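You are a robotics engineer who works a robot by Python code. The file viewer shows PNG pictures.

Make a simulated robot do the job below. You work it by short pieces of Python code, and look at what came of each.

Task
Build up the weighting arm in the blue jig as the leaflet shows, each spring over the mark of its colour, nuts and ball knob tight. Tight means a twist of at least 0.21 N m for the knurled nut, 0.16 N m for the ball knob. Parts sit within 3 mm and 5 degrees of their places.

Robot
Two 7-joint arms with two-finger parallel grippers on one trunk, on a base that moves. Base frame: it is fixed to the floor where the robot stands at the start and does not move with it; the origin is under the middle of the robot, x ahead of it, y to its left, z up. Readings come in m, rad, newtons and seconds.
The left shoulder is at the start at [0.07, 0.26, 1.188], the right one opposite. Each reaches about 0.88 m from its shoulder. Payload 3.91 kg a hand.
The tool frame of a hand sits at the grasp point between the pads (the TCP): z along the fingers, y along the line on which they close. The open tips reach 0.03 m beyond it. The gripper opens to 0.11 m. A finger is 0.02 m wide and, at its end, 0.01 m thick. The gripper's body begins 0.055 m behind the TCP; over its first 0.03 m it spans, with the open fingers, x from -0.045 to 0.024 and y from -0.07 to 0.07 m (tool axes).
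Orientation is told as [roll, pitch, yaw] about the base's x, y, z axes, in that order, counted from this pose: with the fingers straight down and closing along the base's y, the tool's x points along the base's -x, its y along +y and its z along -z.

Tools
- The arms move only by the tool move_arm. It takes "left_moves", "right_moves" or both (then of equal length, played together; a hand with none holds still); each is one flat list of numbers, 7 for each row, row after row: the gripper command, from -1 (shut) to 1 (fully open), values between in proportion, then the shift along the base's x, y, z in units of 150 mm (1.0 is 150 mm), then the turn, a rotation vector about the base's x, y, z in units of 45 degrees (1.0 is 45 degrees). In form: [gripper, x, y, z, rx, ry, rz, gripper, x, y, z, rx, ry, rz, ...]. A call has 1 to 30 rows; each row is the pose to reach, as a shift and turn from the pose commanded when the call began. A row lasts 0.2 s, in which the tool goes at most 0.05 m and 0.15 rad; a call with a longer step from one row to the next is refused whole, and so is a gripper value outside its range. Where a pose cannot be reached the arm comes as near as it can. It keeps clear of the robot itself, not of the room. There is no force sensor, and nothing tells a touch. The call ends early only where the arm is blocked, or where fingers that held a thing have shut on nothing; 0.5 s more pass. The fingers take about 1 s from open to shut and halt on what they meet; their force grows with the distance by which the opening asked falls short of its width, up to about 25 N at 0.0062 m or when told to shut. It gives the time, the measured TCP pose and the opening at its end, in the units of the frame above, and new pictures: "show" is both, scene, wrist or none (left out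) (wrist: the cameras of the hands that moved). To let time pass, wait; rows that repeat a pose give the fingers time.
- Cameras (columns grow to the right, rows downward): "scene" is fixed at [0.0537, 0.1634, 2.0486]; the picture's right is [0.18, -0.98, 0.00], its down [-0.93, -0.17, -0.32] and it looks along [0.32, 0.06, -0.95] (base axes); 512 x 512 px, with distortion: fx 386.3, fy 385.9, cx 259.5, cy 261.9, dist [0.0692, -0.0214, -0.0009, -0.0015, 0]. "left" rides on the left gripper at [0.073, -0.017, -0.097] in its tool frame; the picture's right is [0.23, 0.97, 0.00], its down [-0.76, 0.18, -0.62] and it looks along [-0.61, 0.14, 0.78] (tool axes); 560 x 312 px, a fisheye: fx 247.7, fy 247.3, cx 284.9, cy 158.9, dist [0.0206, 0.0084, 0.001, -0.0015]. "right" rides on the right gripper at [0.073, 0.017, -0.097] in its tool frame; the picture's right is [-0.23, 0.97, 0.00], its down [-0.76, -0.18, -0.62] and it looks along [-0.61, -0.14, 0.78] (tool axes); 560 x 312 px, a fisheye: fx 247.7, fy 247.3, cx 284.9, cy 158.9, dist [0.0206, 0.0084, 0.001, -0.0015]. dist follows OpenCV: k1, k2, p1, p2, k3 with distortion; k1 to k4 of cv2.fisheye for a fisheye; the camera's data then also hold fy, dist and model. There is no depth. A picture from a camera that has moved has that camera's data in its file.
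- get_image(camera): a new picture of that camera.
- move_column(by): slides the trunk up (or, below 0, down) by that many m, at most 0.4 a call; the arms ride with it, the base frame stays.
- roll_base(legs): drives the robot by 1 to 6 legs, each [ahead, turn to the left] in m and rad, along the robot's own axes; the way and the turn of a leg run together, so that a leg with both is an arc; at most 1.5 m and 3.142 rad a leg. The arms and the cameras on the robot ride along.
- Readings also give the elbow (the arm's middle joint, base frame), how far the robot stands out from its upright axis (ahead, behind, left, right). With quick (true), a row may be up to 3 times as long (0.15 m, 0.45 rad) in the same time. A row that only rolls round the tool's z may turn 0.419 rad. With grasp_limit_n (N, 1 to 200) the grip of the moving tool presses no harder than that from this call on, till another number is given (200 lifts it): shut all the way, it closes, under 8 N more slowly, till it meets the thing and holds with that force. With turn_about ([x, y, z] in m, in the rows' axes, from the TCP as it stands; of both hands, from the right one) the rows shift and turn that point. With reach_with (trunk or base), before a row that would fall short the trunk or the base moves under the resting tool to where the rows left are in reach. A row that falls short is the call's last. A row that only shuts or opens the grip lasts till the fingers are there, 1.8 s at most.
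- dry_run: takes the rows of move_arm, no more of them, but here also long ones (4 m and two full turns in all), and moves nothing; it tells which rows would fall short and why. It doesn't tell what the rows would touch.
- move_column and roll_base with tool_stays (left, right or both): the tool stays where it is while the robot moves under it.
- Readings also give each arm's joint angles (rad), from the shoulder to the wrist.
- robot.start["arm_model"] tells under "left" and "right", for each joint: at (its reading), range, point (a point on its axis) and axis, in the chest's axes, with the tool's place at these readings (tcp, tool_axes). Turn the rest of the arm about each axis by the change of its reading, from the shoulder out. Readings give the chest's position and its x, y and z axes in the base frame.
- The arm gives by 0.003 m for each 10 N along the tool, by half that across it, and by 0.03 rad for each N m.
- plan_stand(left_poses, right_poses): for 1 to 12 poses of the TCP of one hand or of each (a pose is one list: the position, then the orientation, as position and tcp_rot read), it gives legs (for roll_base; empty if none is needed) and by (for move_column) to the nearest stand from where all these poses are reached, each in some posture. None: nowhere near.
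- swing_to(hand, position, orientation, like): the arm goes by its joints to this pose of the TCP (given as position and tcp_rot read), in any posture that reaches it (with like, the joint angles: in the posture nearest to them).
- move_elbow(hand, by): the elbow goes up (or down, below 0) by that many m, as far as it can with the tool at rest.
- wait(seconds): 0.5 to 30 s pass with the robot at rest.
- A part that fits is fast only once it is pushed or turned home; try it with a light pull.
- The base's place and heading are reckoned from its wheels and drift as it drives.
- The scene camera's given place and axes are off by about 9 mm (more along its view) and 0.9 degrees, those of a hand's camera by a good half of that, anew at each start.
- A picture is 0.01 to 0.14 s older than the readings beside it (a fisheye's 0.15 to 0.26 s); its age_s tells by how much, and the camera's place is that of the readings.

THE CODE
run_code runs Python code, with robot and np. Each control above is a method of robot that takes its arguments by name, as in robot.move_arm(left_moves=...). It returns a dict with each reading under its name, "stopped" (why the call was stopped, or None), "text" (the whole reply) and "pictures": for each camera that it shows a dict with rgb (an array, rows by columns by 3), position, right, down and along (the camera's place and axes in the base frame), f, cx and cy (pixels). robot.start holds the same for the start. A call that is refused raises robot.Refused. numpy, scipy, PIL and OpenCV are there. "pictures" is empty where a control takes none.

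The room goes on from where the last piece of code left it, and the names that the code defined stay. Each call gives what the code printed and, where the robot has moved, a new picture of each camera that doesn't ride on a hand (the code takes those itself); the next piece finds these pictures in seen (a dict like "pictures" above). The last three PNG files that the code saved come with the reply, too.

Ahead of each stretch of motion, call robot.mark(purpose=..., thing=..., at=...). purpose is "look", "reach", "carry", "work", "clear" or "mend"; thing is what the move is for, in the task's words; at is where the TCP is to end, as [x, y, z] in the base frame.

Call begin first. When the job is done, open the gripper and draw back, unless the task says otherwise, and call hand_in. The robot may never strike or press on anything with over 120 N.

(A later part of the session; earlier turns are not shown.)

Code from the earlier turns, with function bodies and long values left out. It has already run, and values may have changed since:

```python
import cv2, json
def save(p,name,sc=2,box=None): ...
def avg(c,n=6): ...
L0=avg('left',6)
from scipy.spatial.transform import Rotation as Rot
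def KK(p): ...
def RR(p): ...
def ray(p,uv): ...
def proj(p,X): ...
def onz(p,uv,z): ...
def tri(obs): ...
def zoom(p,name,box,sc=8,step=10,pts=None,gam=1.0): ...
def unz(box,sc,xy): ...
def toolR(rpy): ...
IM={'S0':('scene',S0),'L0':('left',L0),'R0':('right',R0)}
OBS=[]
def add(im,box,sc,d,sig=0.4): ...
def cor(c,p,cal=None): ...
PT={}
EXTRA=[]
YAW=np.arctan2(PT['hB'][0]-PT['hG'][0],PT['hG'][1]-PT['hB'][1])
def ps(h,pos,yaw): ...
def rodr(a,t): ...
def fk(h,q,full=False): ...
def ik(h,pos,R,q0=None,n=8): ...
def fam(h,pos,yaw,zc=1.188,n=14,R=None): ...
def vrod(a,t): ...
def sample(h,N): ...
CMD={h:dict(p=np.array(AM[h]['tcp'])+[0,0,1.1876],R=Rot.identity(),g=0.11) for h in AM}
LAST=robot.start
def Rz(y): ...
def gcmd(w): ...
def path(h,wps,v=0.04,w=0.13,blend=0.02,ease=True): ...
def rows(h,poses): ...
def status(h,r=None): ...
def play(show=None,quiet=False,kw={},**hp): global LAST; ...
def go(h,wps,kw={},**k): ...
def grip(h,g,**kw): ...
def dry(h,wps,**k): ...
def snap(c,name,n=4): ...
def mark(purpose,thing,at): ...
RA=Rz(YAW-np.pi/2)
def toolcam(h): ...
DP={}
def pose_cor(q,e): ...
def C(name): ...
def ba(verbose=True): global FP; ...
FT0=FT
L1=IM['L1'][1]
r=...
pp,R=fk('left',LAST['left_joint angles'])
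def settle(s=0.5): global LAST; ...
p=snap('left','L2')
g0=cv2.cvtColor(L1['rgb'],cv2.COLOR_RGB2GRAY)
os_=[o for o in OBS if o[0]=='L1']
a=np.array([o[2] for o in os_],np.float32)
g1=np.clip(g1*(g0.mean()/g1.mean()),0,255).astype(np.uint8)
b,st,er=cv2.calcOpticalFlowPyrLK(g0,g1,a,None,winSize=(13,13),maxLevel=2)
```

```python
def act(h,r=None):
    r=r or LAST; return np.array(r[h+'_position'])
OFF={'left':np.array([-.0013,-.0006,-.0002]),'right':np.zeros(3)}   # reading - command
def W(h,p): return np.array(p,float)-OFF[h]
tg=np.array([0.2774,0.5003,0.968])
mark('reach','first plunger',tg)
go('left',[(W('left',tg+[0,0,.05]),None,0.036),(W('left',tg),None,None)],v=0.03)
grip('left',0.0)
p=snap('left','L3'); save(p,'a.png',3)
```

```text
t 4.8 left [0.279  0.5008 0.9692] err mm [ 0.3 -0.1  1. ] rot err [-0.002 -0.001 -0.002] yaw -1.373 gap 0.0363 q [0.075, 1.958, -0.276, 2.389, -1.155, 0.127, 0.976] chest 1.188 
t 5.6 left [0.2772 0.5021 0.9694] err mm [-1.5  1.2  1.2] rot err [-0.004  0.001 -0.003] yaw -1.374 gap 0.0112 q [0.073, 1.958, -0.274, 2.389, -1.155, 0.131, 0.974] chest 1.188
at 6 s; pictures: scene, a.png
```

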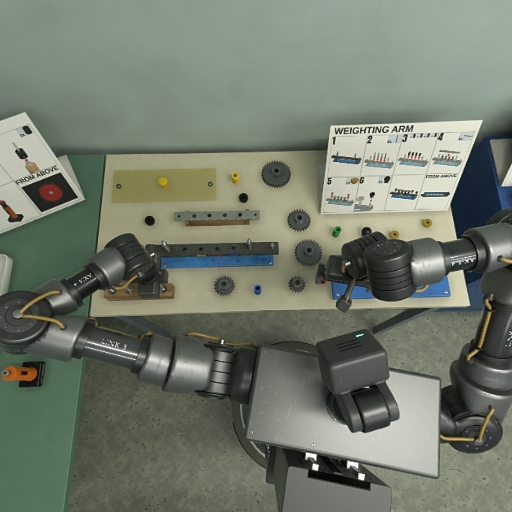

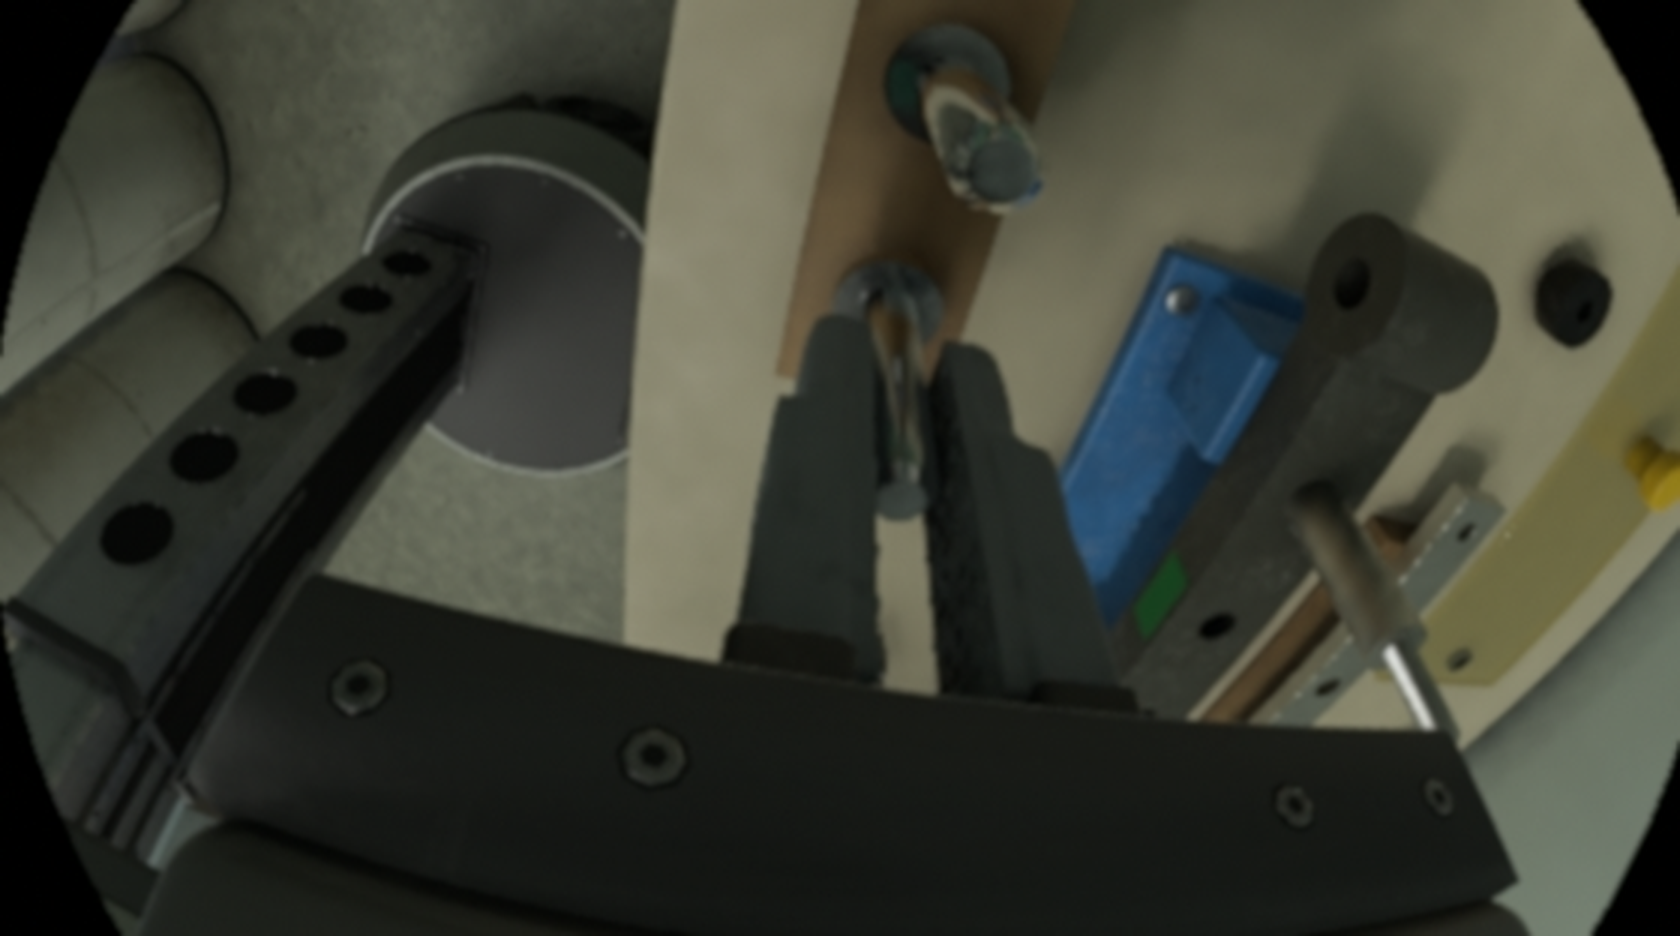

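```python
def fkp(h,r=None):
    r=r or LAST; pp,R=fk(h,r[h+'_joint angles']); A=np.array(r['chest axes']).T; return A@pp+r['chest position']
print(fkp('left'),CMD['left']['p'],p['position']-RA.apply([-.073,-.017,.097]),LAST['chest position'])
def pp_(n,names=None): return proj(C(n),np.array([PT[k] for k in (names or PT)]))
zoom(p,'a.png',(250,0,420,185),7,20,gam=.6,pts=pp_('L3'))
zoom(p,'b.png',(370,70,560,260),7,20,gam=.6,pts=pp_('L3'))
```

```text
[0.2771 0.5014 0.9698] [0.2787 0.5009 0.9682] [0.2781 0.5037 0.9697] [-0.0009, 0.0008, 1.188]
at 6 s; pictures: a.png, b.png
```

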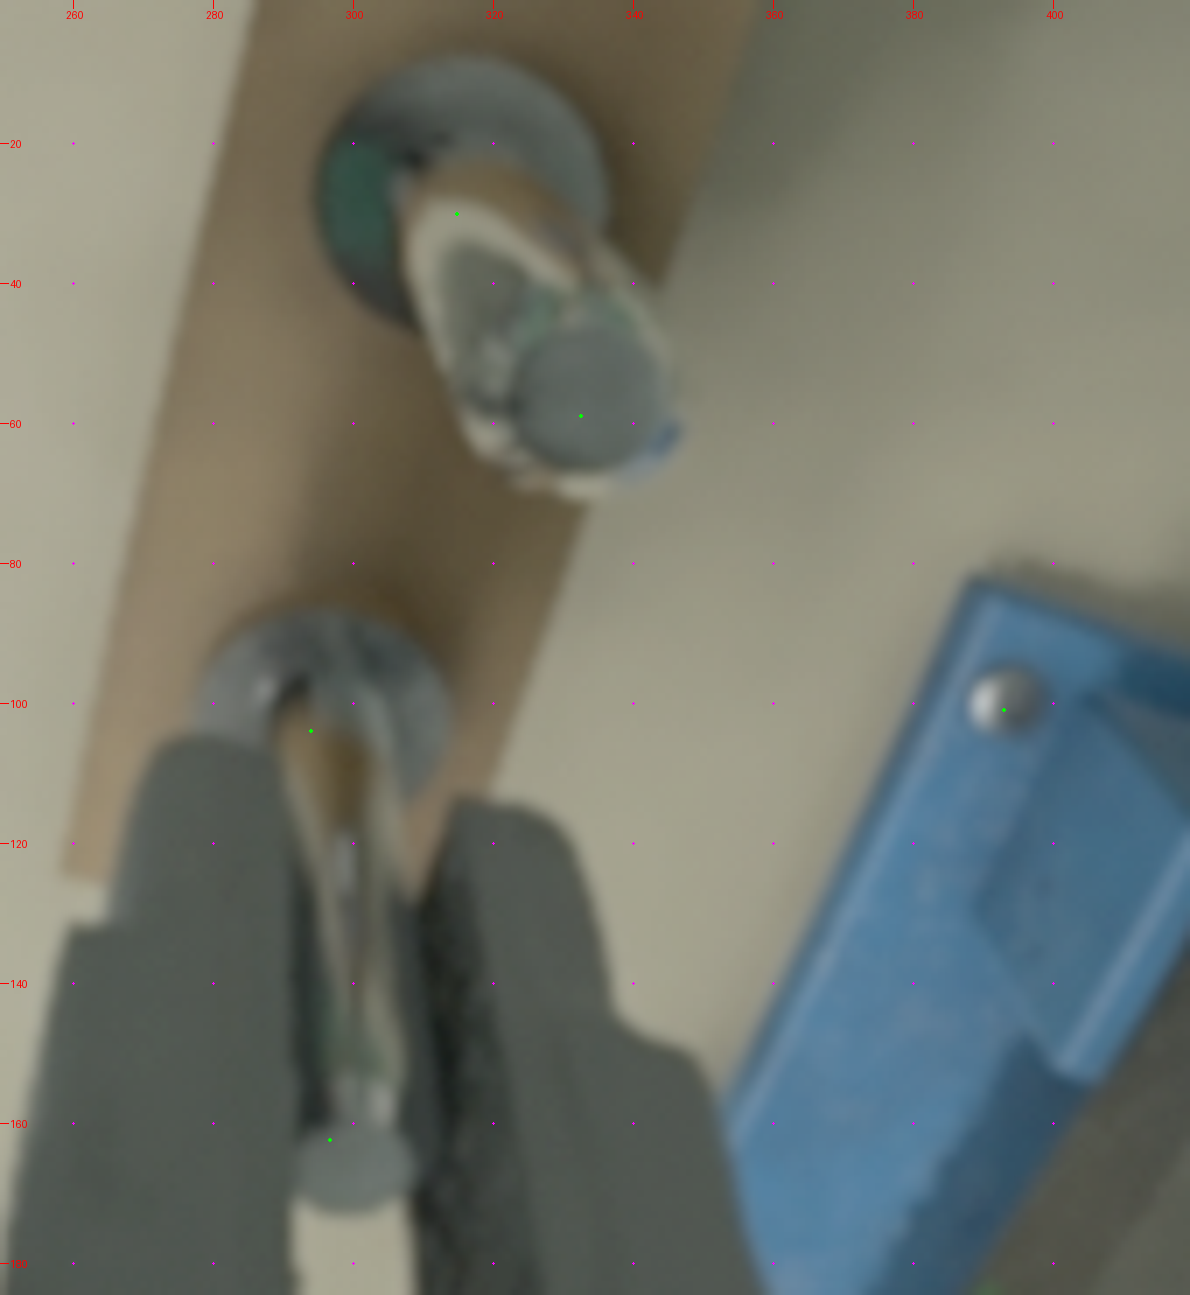

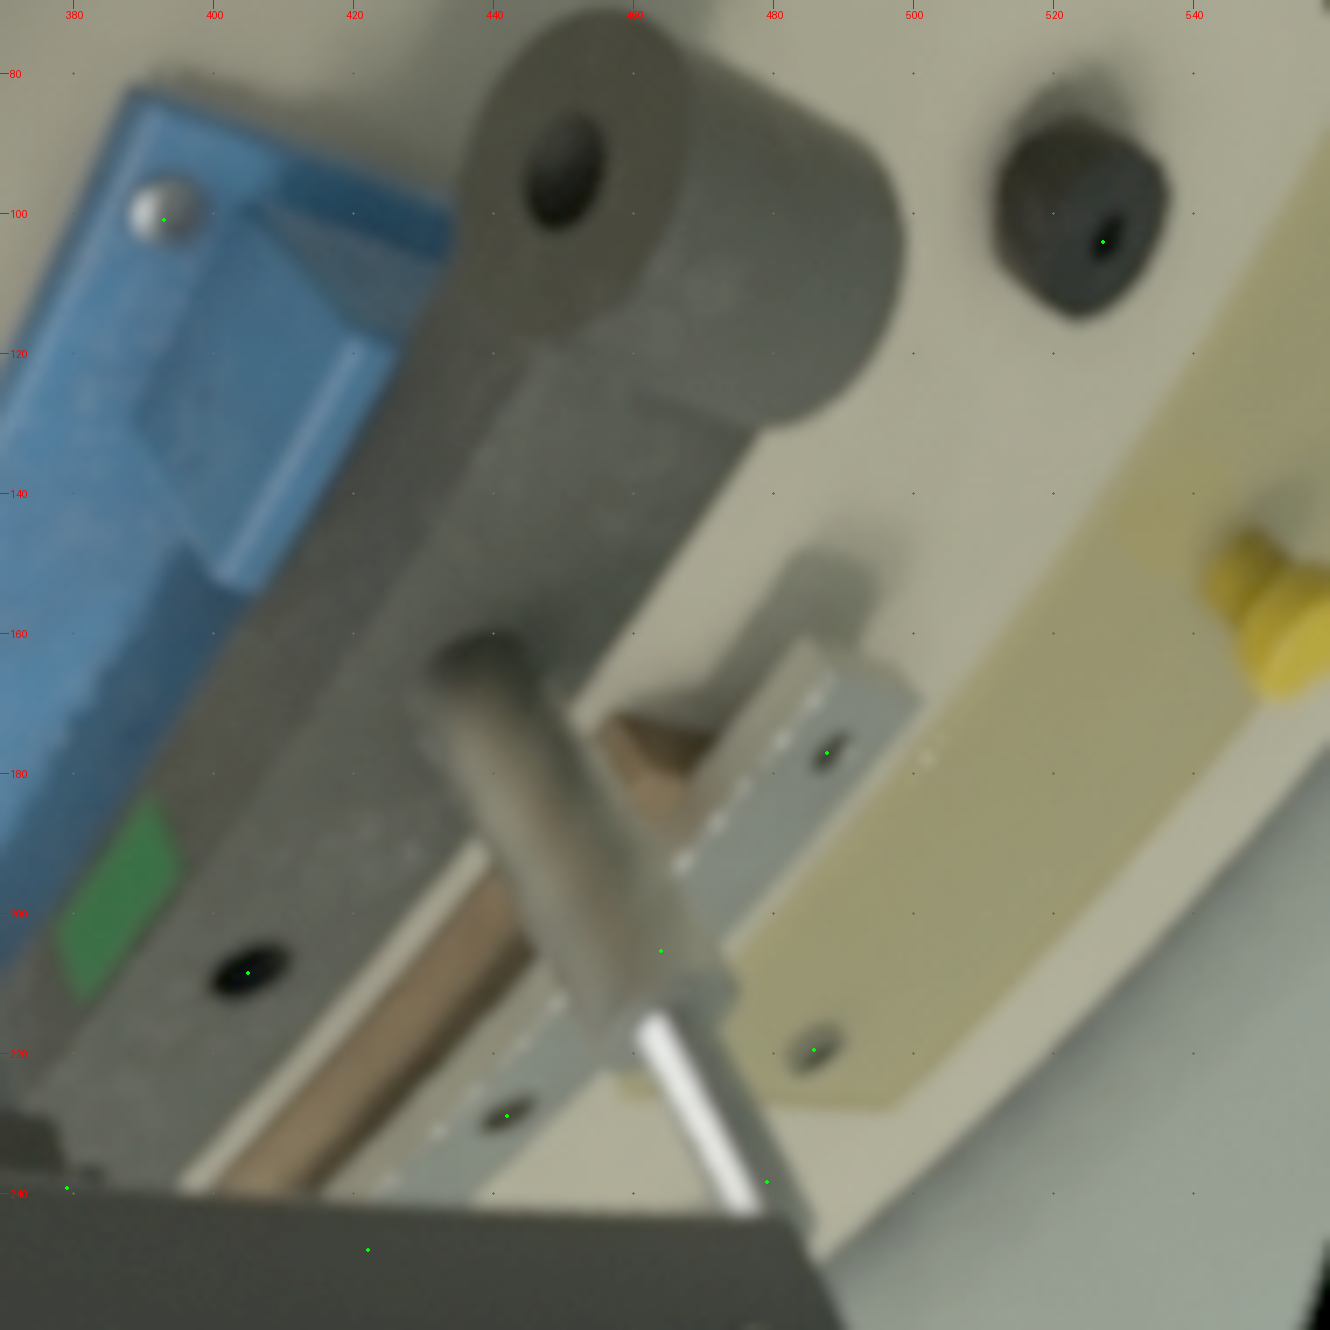

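```python
add('L3',(250,0),7,dict(p3=(587,400),c3=(463,198),jL=(1008,700)),0.5)
add('L3',(370,70),7,dict(bn2=(1108,238),b0=(829,753),b2=(506,1114),gd1=(816,1050),hG=(249,971)))
ba(['hG','hY','hR','hB','p3','c3','p4','c4'])
TC=cor('left',toolcam('left'))
def ony(p,uv,y=0):
    d=ray(p,uv); return p['position']+d*(y-p['position'][1])/d[1]
print('in hand: top',onz(TC,unz((250,0),7,(352,1167)),-(PT['p3'][2]-0.9695)),'collar',onz(TC,unz((250,0),7,(324,720)),0.9695-PT['c3'][2]))
OFF['left']=np.array([-.001,.0003,.0005])
tg=np.r_[PT['hB'][:2],1.048]
mark('carry','first plunger',np.r_[PT['hB'][:2],0.988])
c=CMD['left']['p']
go('left',[(c+[0,0,.085],None,None),(W('left',tg),None,None)],v=0.035,blend=0.015)
settle(); status('left'); print(fkp('left'))
p=snap('left','L4'); zoom(p,'a.png',(200,0,420,200),7,20,gam=.6,pts=pp_('L4'))
s=snap('scene','S4'); zoom(s,'b.png',(190,190,300,300),10)
```

```text
FP [0.0094 0.0008 0.0296]
scene [-0.0008  0.0003 -0.0031 -0.022   0.0028  0.0077] [0.0037 0.0039 0.0026 0.0033 0.003  0.002 ]
left [-0.0064 -0.0018  0.0116 -0.0016 -0.0061 -0.0083] [0.0004 0.0007 0.0013 0.0022 0.0021 0.0019]
right [-0.0023  0.0007  0.0056 -0.0016 -0.0005 -0.0027] [0.0005 0.0008 0.0013 0.0029 0.0024 0.0018]
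c3 [0.2673 0.5498 0.9089] [0.6 0.6 2.5] S0:0.3 L2:0.3 L3:0.3
c4 [0.2773 0.5005 0.9089] [0.7 0.8 2.5] S0:0.2 L2:0.1
hB [0.4374 0.3136 0.9248] [0.8 0.8 1.5] S0:0.1 L0:0.1 R0:0.0 L2:0.1
hG [0.4075 0.4607 0.9248] [0.7 0.6 1.5] S0:0.0 L0:0.1 R0:0.1 L2:0.2 L3:0.2
hR [0.4275 0.3627 0.9248] [0.8 0.7 1.5] S0:0.0 L0:0.1 R0:0.0
hY [0.4175 0.4118 0.9248] [0.8 0.7 1.5] S0:0.0 L0:0.0 R0:0.1
p3 [0.2683 0.549  0.9687] [0.7 0.6 2.1] S0:0.3 L2:0.1 L3:0.0
p4 [0.2776 0.5001 0.9687] [0.7 0.8 2.1] S0:0.1 L2:0.0
fingers [[0.3, 0.1], [-0.1, -0.8], [-0.4, -0.8], [-0.5, 0.3], [-0.3, 0.6], [-0.0, 0.0], [0.3, -0.0], [0.1, 0.2], [-0.0, 0.2], [-0.1, -0.0], [0.0, -0.2]]
cost 25.101395576412756 308
in hand: top [-0.0049  0.0015  0.0008] collar [-0.0012  0.0003  0.0606]
t 8.3 left [0.4375 0.3142 1.0508] err mm [-0.9  0.9  3.3] rot err [-0.004 -0.001 -0.003] yaw -1.374 gap 0.0112 q [-0.728, 2.438, 0.791, 2.176, -1.084, 0.407, 1.524] chest 1.1878 
t 8.8 left [0.4374 0.3142 1.051 ] err mm [-1.   0.9  3.5] rot err [-0.004 -0.002 -0.001] yaw -1.372 gap 0.0112 q [-0.726, 2.436, 0.789, 2.178, -1.084, 0.407, 1.524] chest 1.1878 
[0.4361 0.314  1.0516]
at 9 s; pictures: scene, a.png, b.png
```

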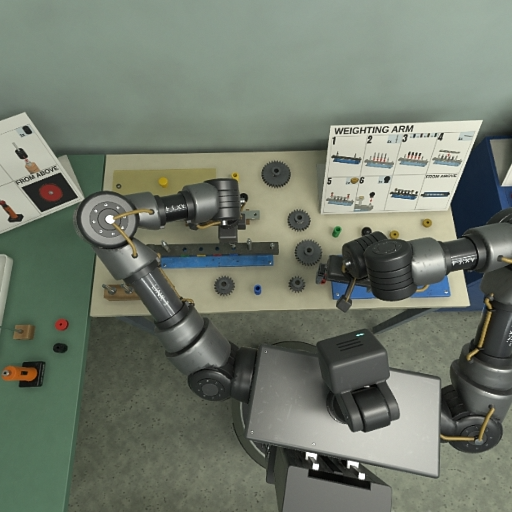

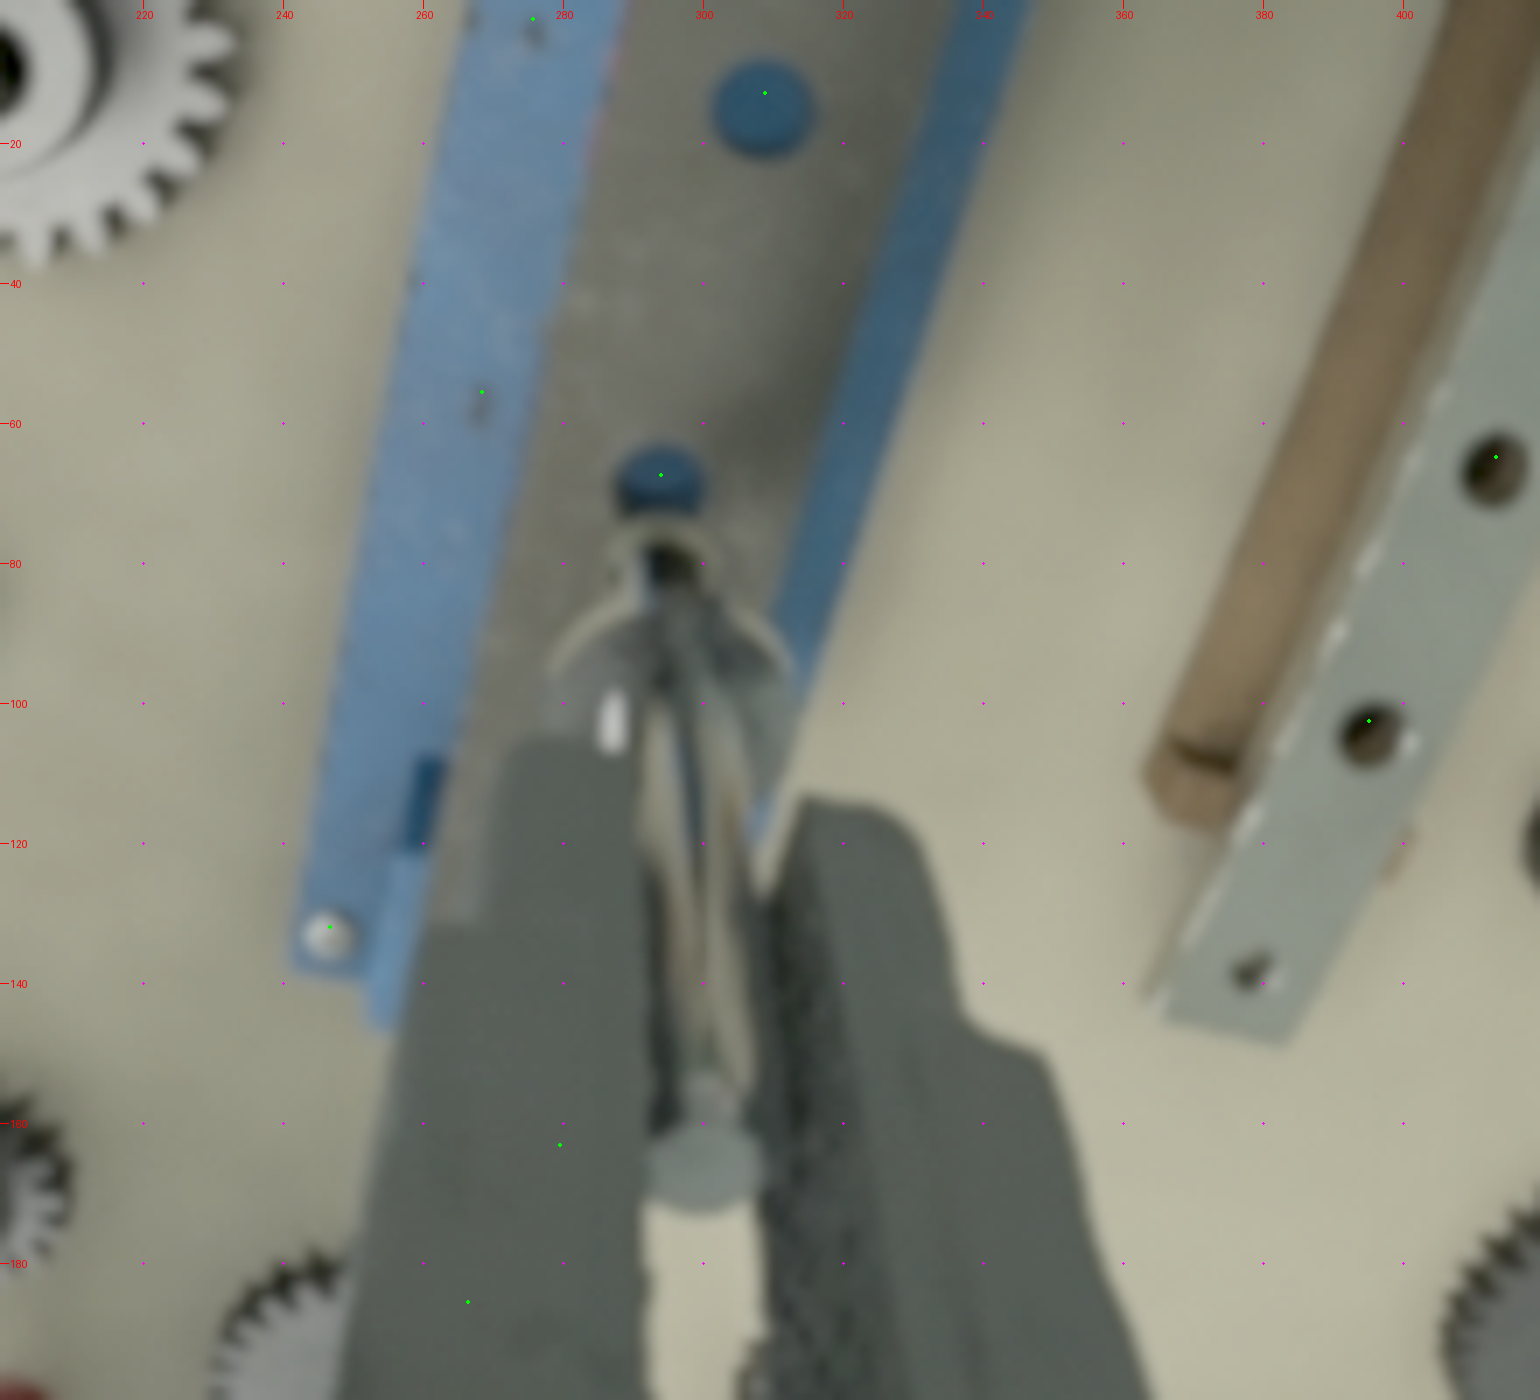

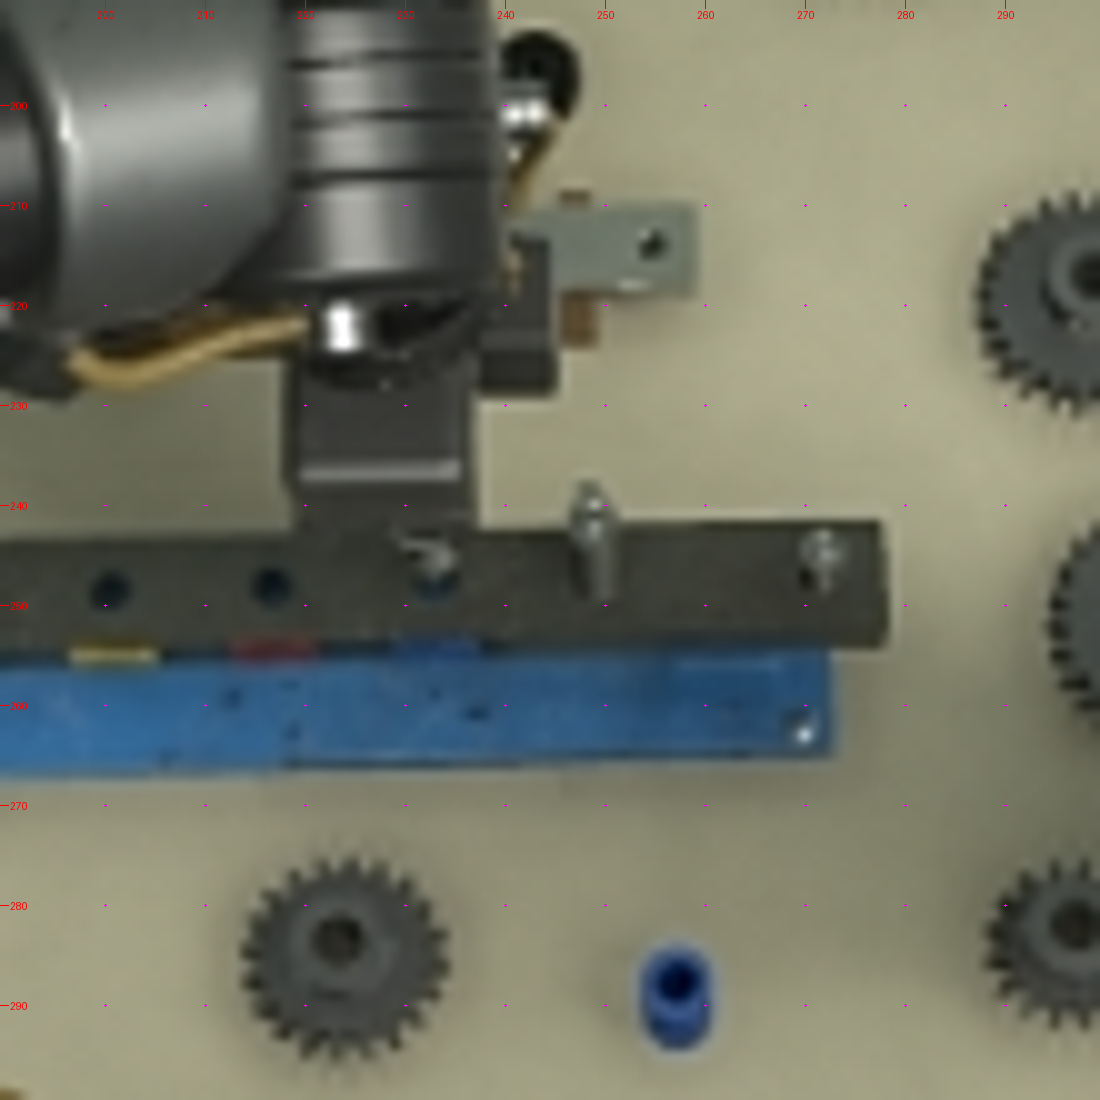

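```python
add('L4',(200,0),7,dict(hR=(762,110),hB=(660,488),b3=(1494,470),b4=(1371,736),b5=(1256,973),jR=(328,936),s3=(479,407),s1=(534,34)))
OBS[:]=[o for o in OBS if not(o[0]=='S0' and o[1] in('p3','p4'))]
EXTRA[:]=[lambda cal,pt:np.array([pt['hG'][2]-pt['hB'][2],pt['hY'][2]-pt['hB'][2],pt['hR'][2]-pt['hG'][2],pt['g16'][2]-pt['g24'][2],pt['g20'][2]-pt['g24'][2],pt['b0'][2]-pt['b4'][2],pt['b1'][2]-pt['b3'][2],pt['b5'][2]-pt['b2'][2],pt['blue'][2]-pt['yellow'][2],pt['blue'][2]-pt['green'][2],pt['blue'][2]-pt['red'][2],pt['n1'][2]-pt['n2'][2],pt['c3'][2]-pt['c4'][2]])/0.0003]
ba(['hG','hY','hR','hB','p3','c3','c4','b0','b5']); print(DP['L4'])
def TCam(h): return cor(h,toolcam(h))
def toolpose(n):
    h=IM[n][0]; tc=TCam(h); q=C(n); R=RR(q)@RR(tc).T; return q['position']-R@tc['position'],R
def circ(c,r,n=24):
    a=np.linspace(0,2*np.pi,n,endpoint=False); return np.array(c)+np.c_[r*np.cos(a),r*np.sin(a),0*a]
for n in ('L3','L4'):
    t,R=toolpose(n); print(n,t,R.T@(PT['hB']-t),R.T@(PT['c4']-t))
TC=TCam('left'); x0=-0.0005
pts=np.r_[circ((x0,0,-.005),.004),circ((x0,0,.059),.012),circ((x0,0,.1),.0058),circ(R.T@(PT['hB']-t),.006),circ(R.T@(PT['hR']-t),.006)]
zoom(p,'a.png',(250,0,350,185),8,20,gam=.6,pts=proj(TC,pts))
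```

```text
FP [0.0094 0.0009 0.0296]
scene [-0.0006  0.0023 -0.0044 -0.0204  0.0032  0.0077] [0.0037 0.004  0.0025 0.0033 0.003  0.0019]
left [-0.0062 -0.002   0.011  -0.0017 -0.0073 -0.008 ] [0.0004 0.0007 0.0013 0.0021 0.002  0.0017]
right [-0.0022  0.0007  0.0051 -0.0022 -0.0014 -0.0026] [0.0005 0.0008 0.0013 0.0027 0.0023 0.0018]
b0 [0.529  0.5156 0.8869] [1.  0.7 1.7] L0:0.1 R0:0.1 S0:0.0 L2:0.2 L3:0.1
b5 [0.5795 0.2704 0.8871] [1.1 0.9 1.7] S0:0.3 L4:0.2
c3 [0.2674 0.5498 0.9081] [0.6 0.6 2.5] S0:0.3 L2:0.3 L3:0.3
c4 [0.2774 0.5002 0.9081] [0.7 0.8 2.5] S0:0.2 L2:0.1
hB [0.4375 0.3134 0.9249] [0.6 0.7 1.5] S0:0.1 L0:0.3 R0:0.1 L2:0.3 L4:0.3
hG [0.4076 0.4604 0.9249] [0.6 0.6 1.5] S0:0.1 L0:0.2 R0:0.2 L2:0.3 L3:0.1
hR [0.4276 0.3623 0.9249] [0.6 0.6 1.5] S0:0.1 L0:0.2 R0:0.0 L4:0.1
hY [0.4175 0.4114 0.9248] [0.7 0.7 1.5] S0:0.0 L0:0.0 R0:0.0
p3 [0.2684 0.549  0.9685] [1.  0.8 4.1] L2:0.0 L3:0.0
fingers [[0.1, 0.1], [-0.0, -0.8], [-0.3, -0.7], [-0.4, 0.4], [-0.2, 0.7], [-0.0, -0.0], [0.3, -0.1], [0.2, 0.1], [0.1, 0.1], [-0.1, -0.0], [0.0, -0.2]]
cost 152.42208211952618 326
[-0.0002  0.0011 -0.0003  0.0009  0.0004 -0.0003]
L3 [0.2777 0.5023 0.9696] [-0.2163  0.1199  0.0451] [-0.0017 -0.0005  0.0615]
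L4 [0.4375 0.3135 1.0514] [ 0.0002 -0.0001  0.1265] [ 0.2148 -0.1205  0.1426]
at 9 s; pictures: a.png
```

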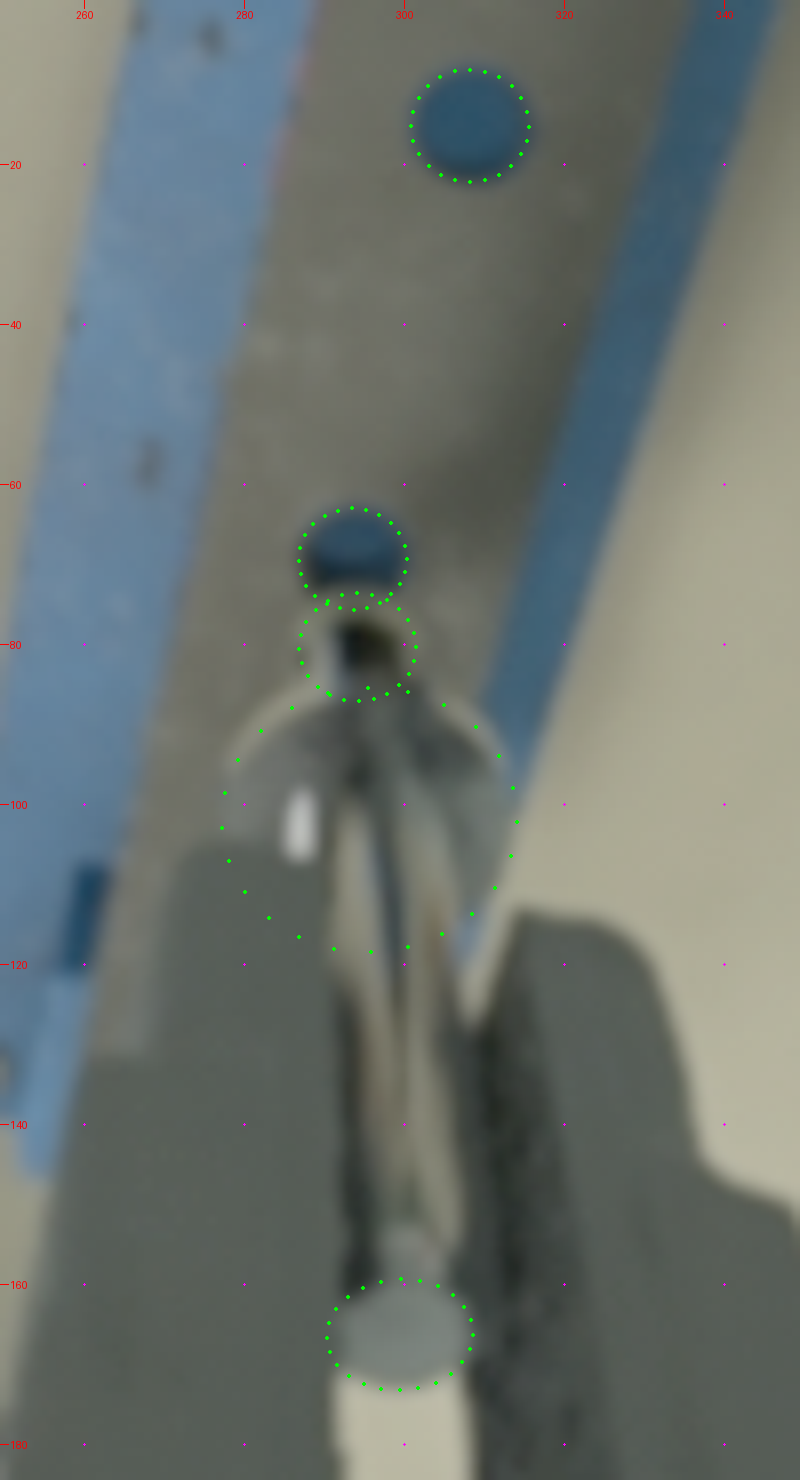

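```python
OBS[:]=[o for o in OBS if not(o[0]=='L4' and o[1]=='s1')]
U=np.array([-np.sin(YAW),np.cos(YAW),0]); V=np.array([np.cos(YAW),np.sin(YAW),0]); Z=np.array([0,0,1.])
c=CMD['left']['p']+U*0.0012
go('left',[(c-Z*0.016,None,None),(c-Z*0.038,None,None)],v=0.012,blend=0.004)
print(fkp('left'))
p=snap('left','L5'); zoom(p,'a.png',(250,0,350,185),6,20,gam=.6,pts=proj(TC,pts[:72]))
```

```text
t 10.1 left [0.4375 0.3141 1.0103] err mm [-0.6 -0.4  0.8] rot err [-0.002  0.001 -0.001] yaw -1.372 gap 0.0112 q [-0.817, 2.436, 0.757, 2.19, -1.035, 0.298, 1.532] chest 1.1878 
[0.4367 0.3153 1.0102]
at 10 s; pictures: scene, a.png
```

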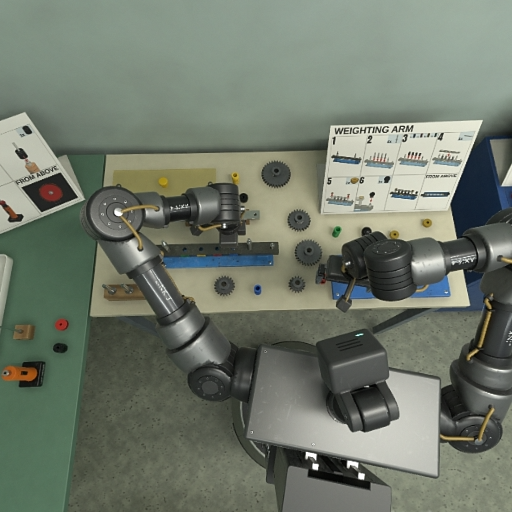

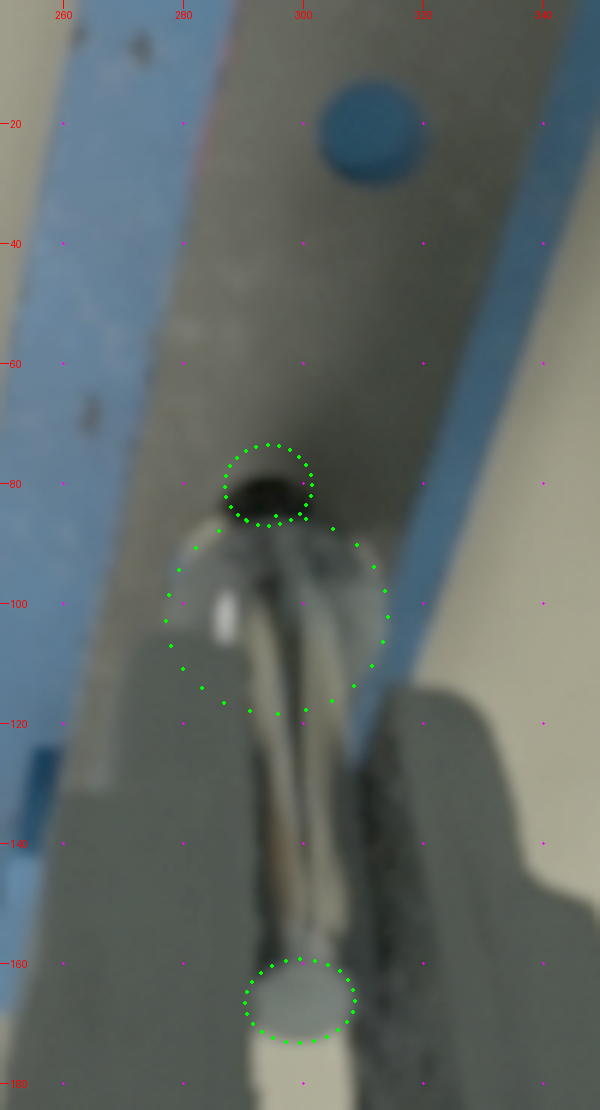

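```python
c=CMD['left']['p'].copy(); c[2]=0.9855
go('left',[(c,None,None)],v=0.012)
print(fkp('left'))
p=snap('left','L6'); zoom(p,'a.png',(250,0,350,185),6,20,gam=.6,pts=proj(TC,pts[:48]))
```

```text
t 11.0 left [0.4377 0.3149 0.9881] err mm [-0.4  0.4  2.6] rot err [-0.002 -0.001 -0.001] yaw -1.372 gap 0.0112 q [-0.869, 2.442, 0.742, 2.185, -1.009, 0.243, 1.531] chest 1.1882 
[0.4371 0.3146 0.99  ]
at 11 s; pictures: scene, a.png
```

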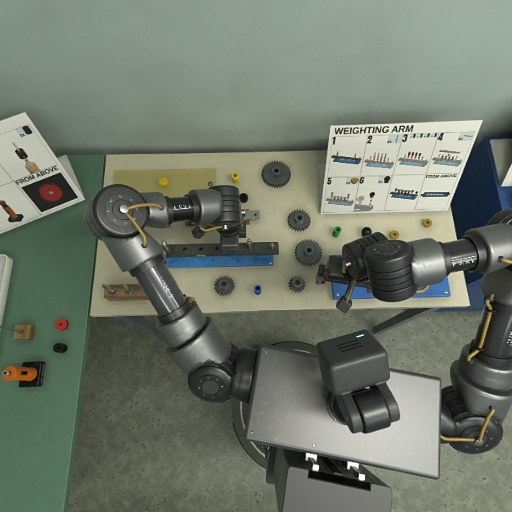

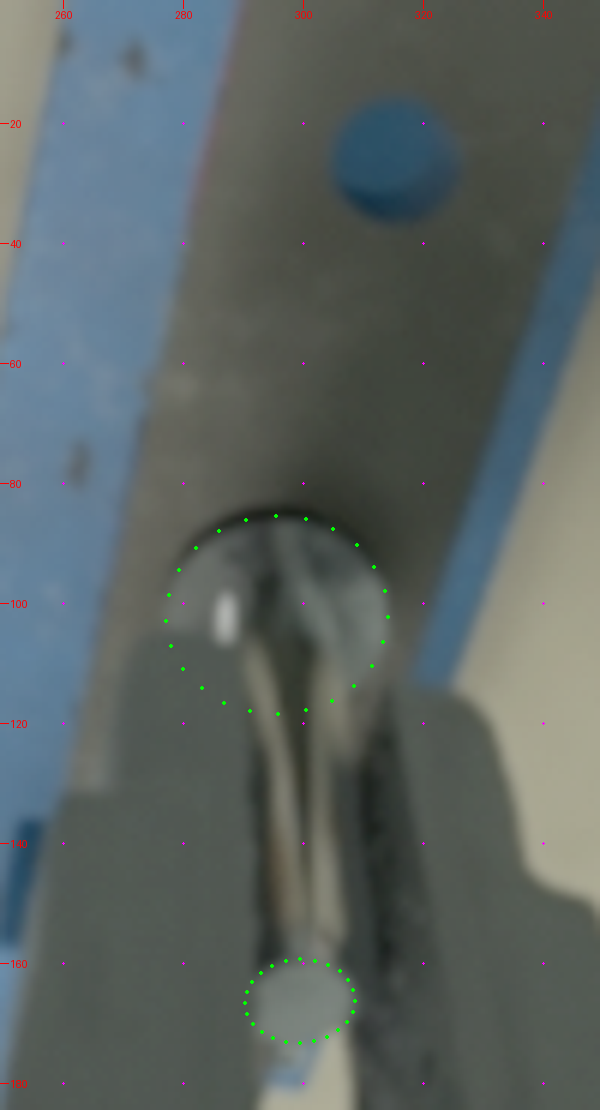

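```python
PICK0=np.array([0.2787,0.5009,0.9682]); PUT0=CMD['left']['p'].copy()
def atz(p,z): return np.r_[p[:2],z]
mark('clear','first plunger',atz(PUT0,1.04))
grip('left',0.036)
p=snap('left','L7'); zoom(p,'a.png',(230,0,370,185),5,20,gam=.6,pts=proj(TC,pts[:48]))
tg=PICK0+U*0.05
mark('reach','second plunger',tg)
go('left',[(atz(PUT0,1.045),None,None),(atz(tg,1.03),None,None),(tg,None,None)],v=0.04,blend=0.015)
grip('left',0.0); print(fkp('left'))
p=snap('left','L8'); zoom(p,'b.png',(230,0,370,185),5,20,gam=.6,pts=proj(TC,pts[:48]))
```

```text
t 11.8 left [0.4378 0.3143 0.986 ] err mm [-0.3 -0.2  0.5] rot err [-0.002 -0.001 -0.001] yaw -1.372 gap 0.0362 q [-0.876, 2.443, 0.74, 2.187, -1.005, 0.234, 1.532] chest 1.1876 
t 14.7 left [0.2671 0.5481 0.9658] err mm [-1.7 -1.8 -2.4] rot err [-0.004 -0.002 -0.001] yaw -1.372 gap 0.0362 q [0.265, 1.977, -0.532, 2.271, -1.133, 0.15, 0.768] chest 1.1873 
t 15.4 left [0.2677 0.5472 0.9657] err mm [-1.1 -2.7 -2.5] rot err [-0.004  0.001 -0.002] yaw -1.373 gap 0.0114 q [0.264, 1.977, -0.529, 2.272, -1.134, 0.152, 0.771] chest 1.1873 
[0.2682 0.5472 0.9663]
at 15 s; pictures: scene, a.png, b.png
```

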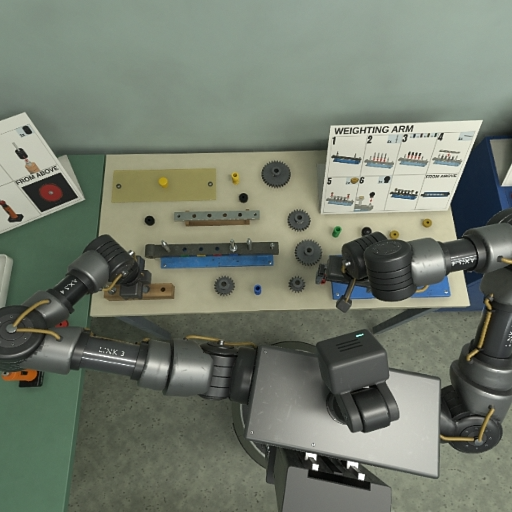

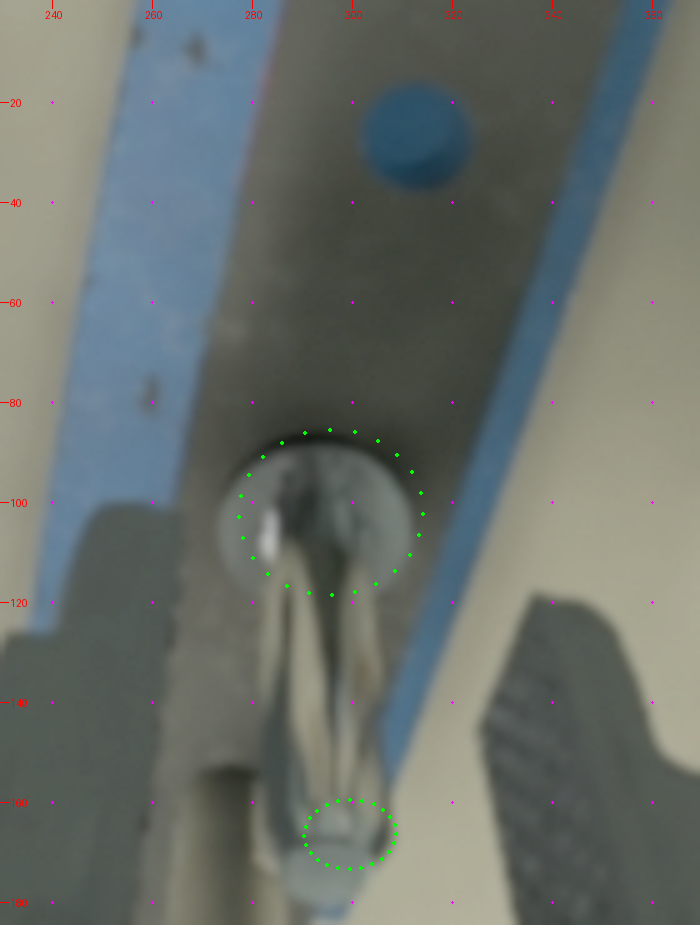

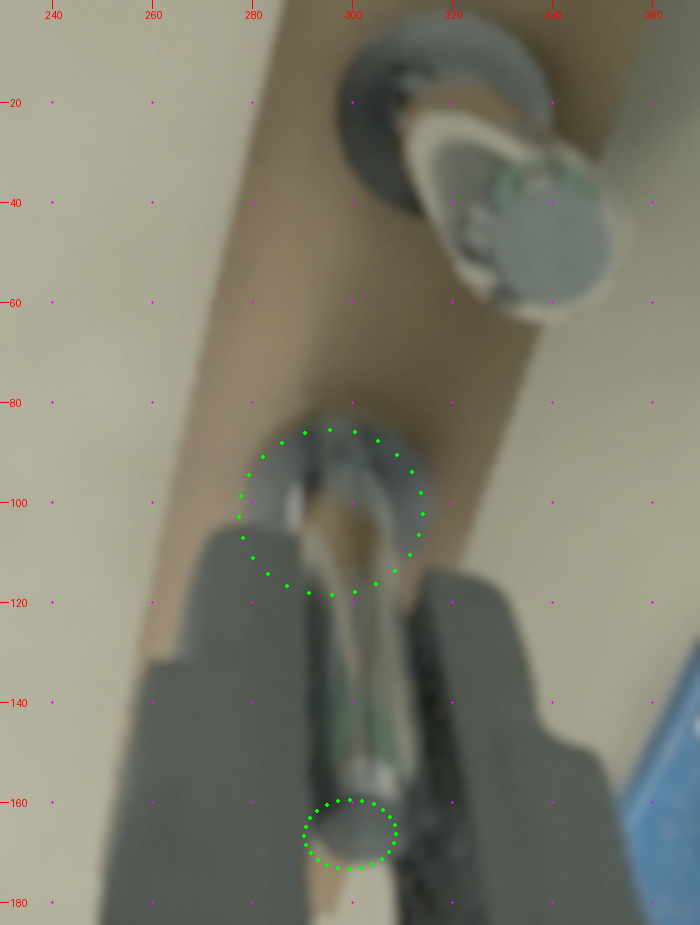

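```python
def act(h,r=None):
    r=r or LAST; return (np.array(r[h+'_position'])+fkp(h,r))/2
print('in hand',onz(TC,(297.1,100.1),0.057),onz(TC,(301.1,166.5),-0.007),'first',onz(TC,(295.8,102.4),0.0605),onz(TC,(299.8,166.2),-0.0035))
tg=atz(PT['hR']-U*0.002,1.04)+[.0005,.001,0]
mark('carry','second plunger',atz(tg,0.985))
c=CMD['left']['p']
go('left',[(atz(c,1.055),None,None),(atz(tg,1.055),None,None),(tg,None,None)],v=0.04,blend=0.015)
settle(); status('left'); print(fkp('left'))
p=snap('left','L9'); zoom(p,'a.png',(240,0,360,185),7,20,gam=.6,pts=pp_('L9'))
```

```text
in hand [0.0023 0.0001 0.057 ] [ 0.0013  0.0001 -0.007 ] first [-0.0011  0.0003  0.0605] [-0.0015  0.0005 -0.0035]
t 18.0 left [0.4277 0.3631 1.0335] err mm [-0.8  1.7 -6.5] rot err [-0.004 -0.003 -0.001] yaw -1.372 gap 0.0114 q [-0.644, 2.372, 0.586, 2.182, -1.019, 0.368, 1.395] chest 1.1877 
t 18.5 left [0.4279 0.3634 1.0334] err mm [-0.6  2.  -6.6] rot err [-0.004 -0.003 -0.001] yaw -1.372 gap 0.0114 q [-0.644, 2.372, 0.586, 2.182, -1.019, 0.368, 1.393] chest 1.1876 
[0.4273 0.3642 1.0348]
at 19 s; pictures: scene, a.png
```

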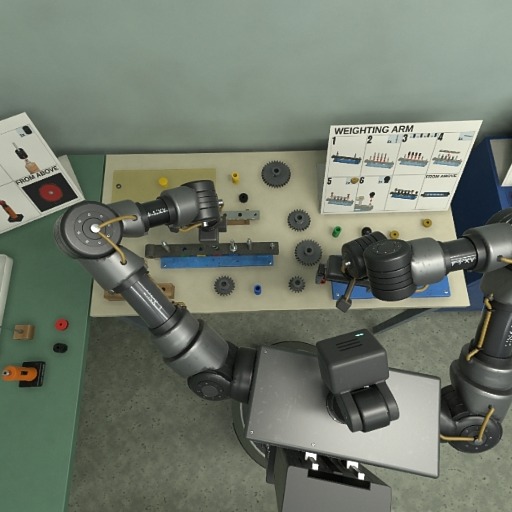

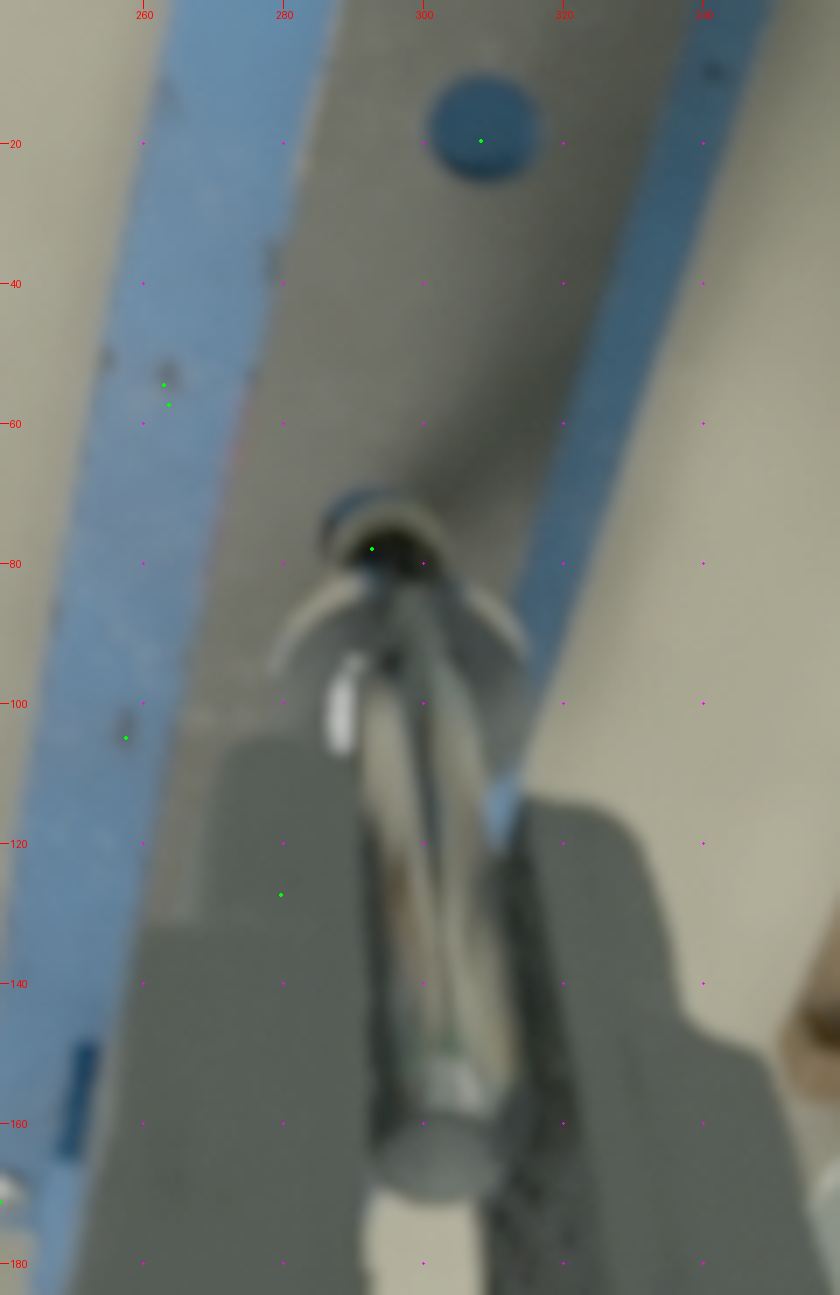

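```python
print('hole in tool',onz(TC,(293.1,76.1),0.109))
c=CMD['left']['p']-U*0.002+V*0.0002-Z*0.004
go('left',[(c,None,None)],v=0.012); print(fkp('left'))
p=snap('left','L10'); zoom(p,'a.png',(240,0,360,185),7,20,gam=.6,pts=pp_('L10'))
```

```text
hole in tool [-0.0001 -0.0008  0.109 ]
t 19.2 left [0.4291 0.3613 1.032 ] err mm [ 0.   1.8 -4. ] rot err [-0.002 -0.    -0.001] yaw -1.372 gap 0.0114 q [-0.653, 2.379, 0.59, 2.182, -1.012, 0.363, 1.401] chest 1.1871 
[0.4285 0.3598 1.0324]
at 19 s; pictures: scene, a.png
```

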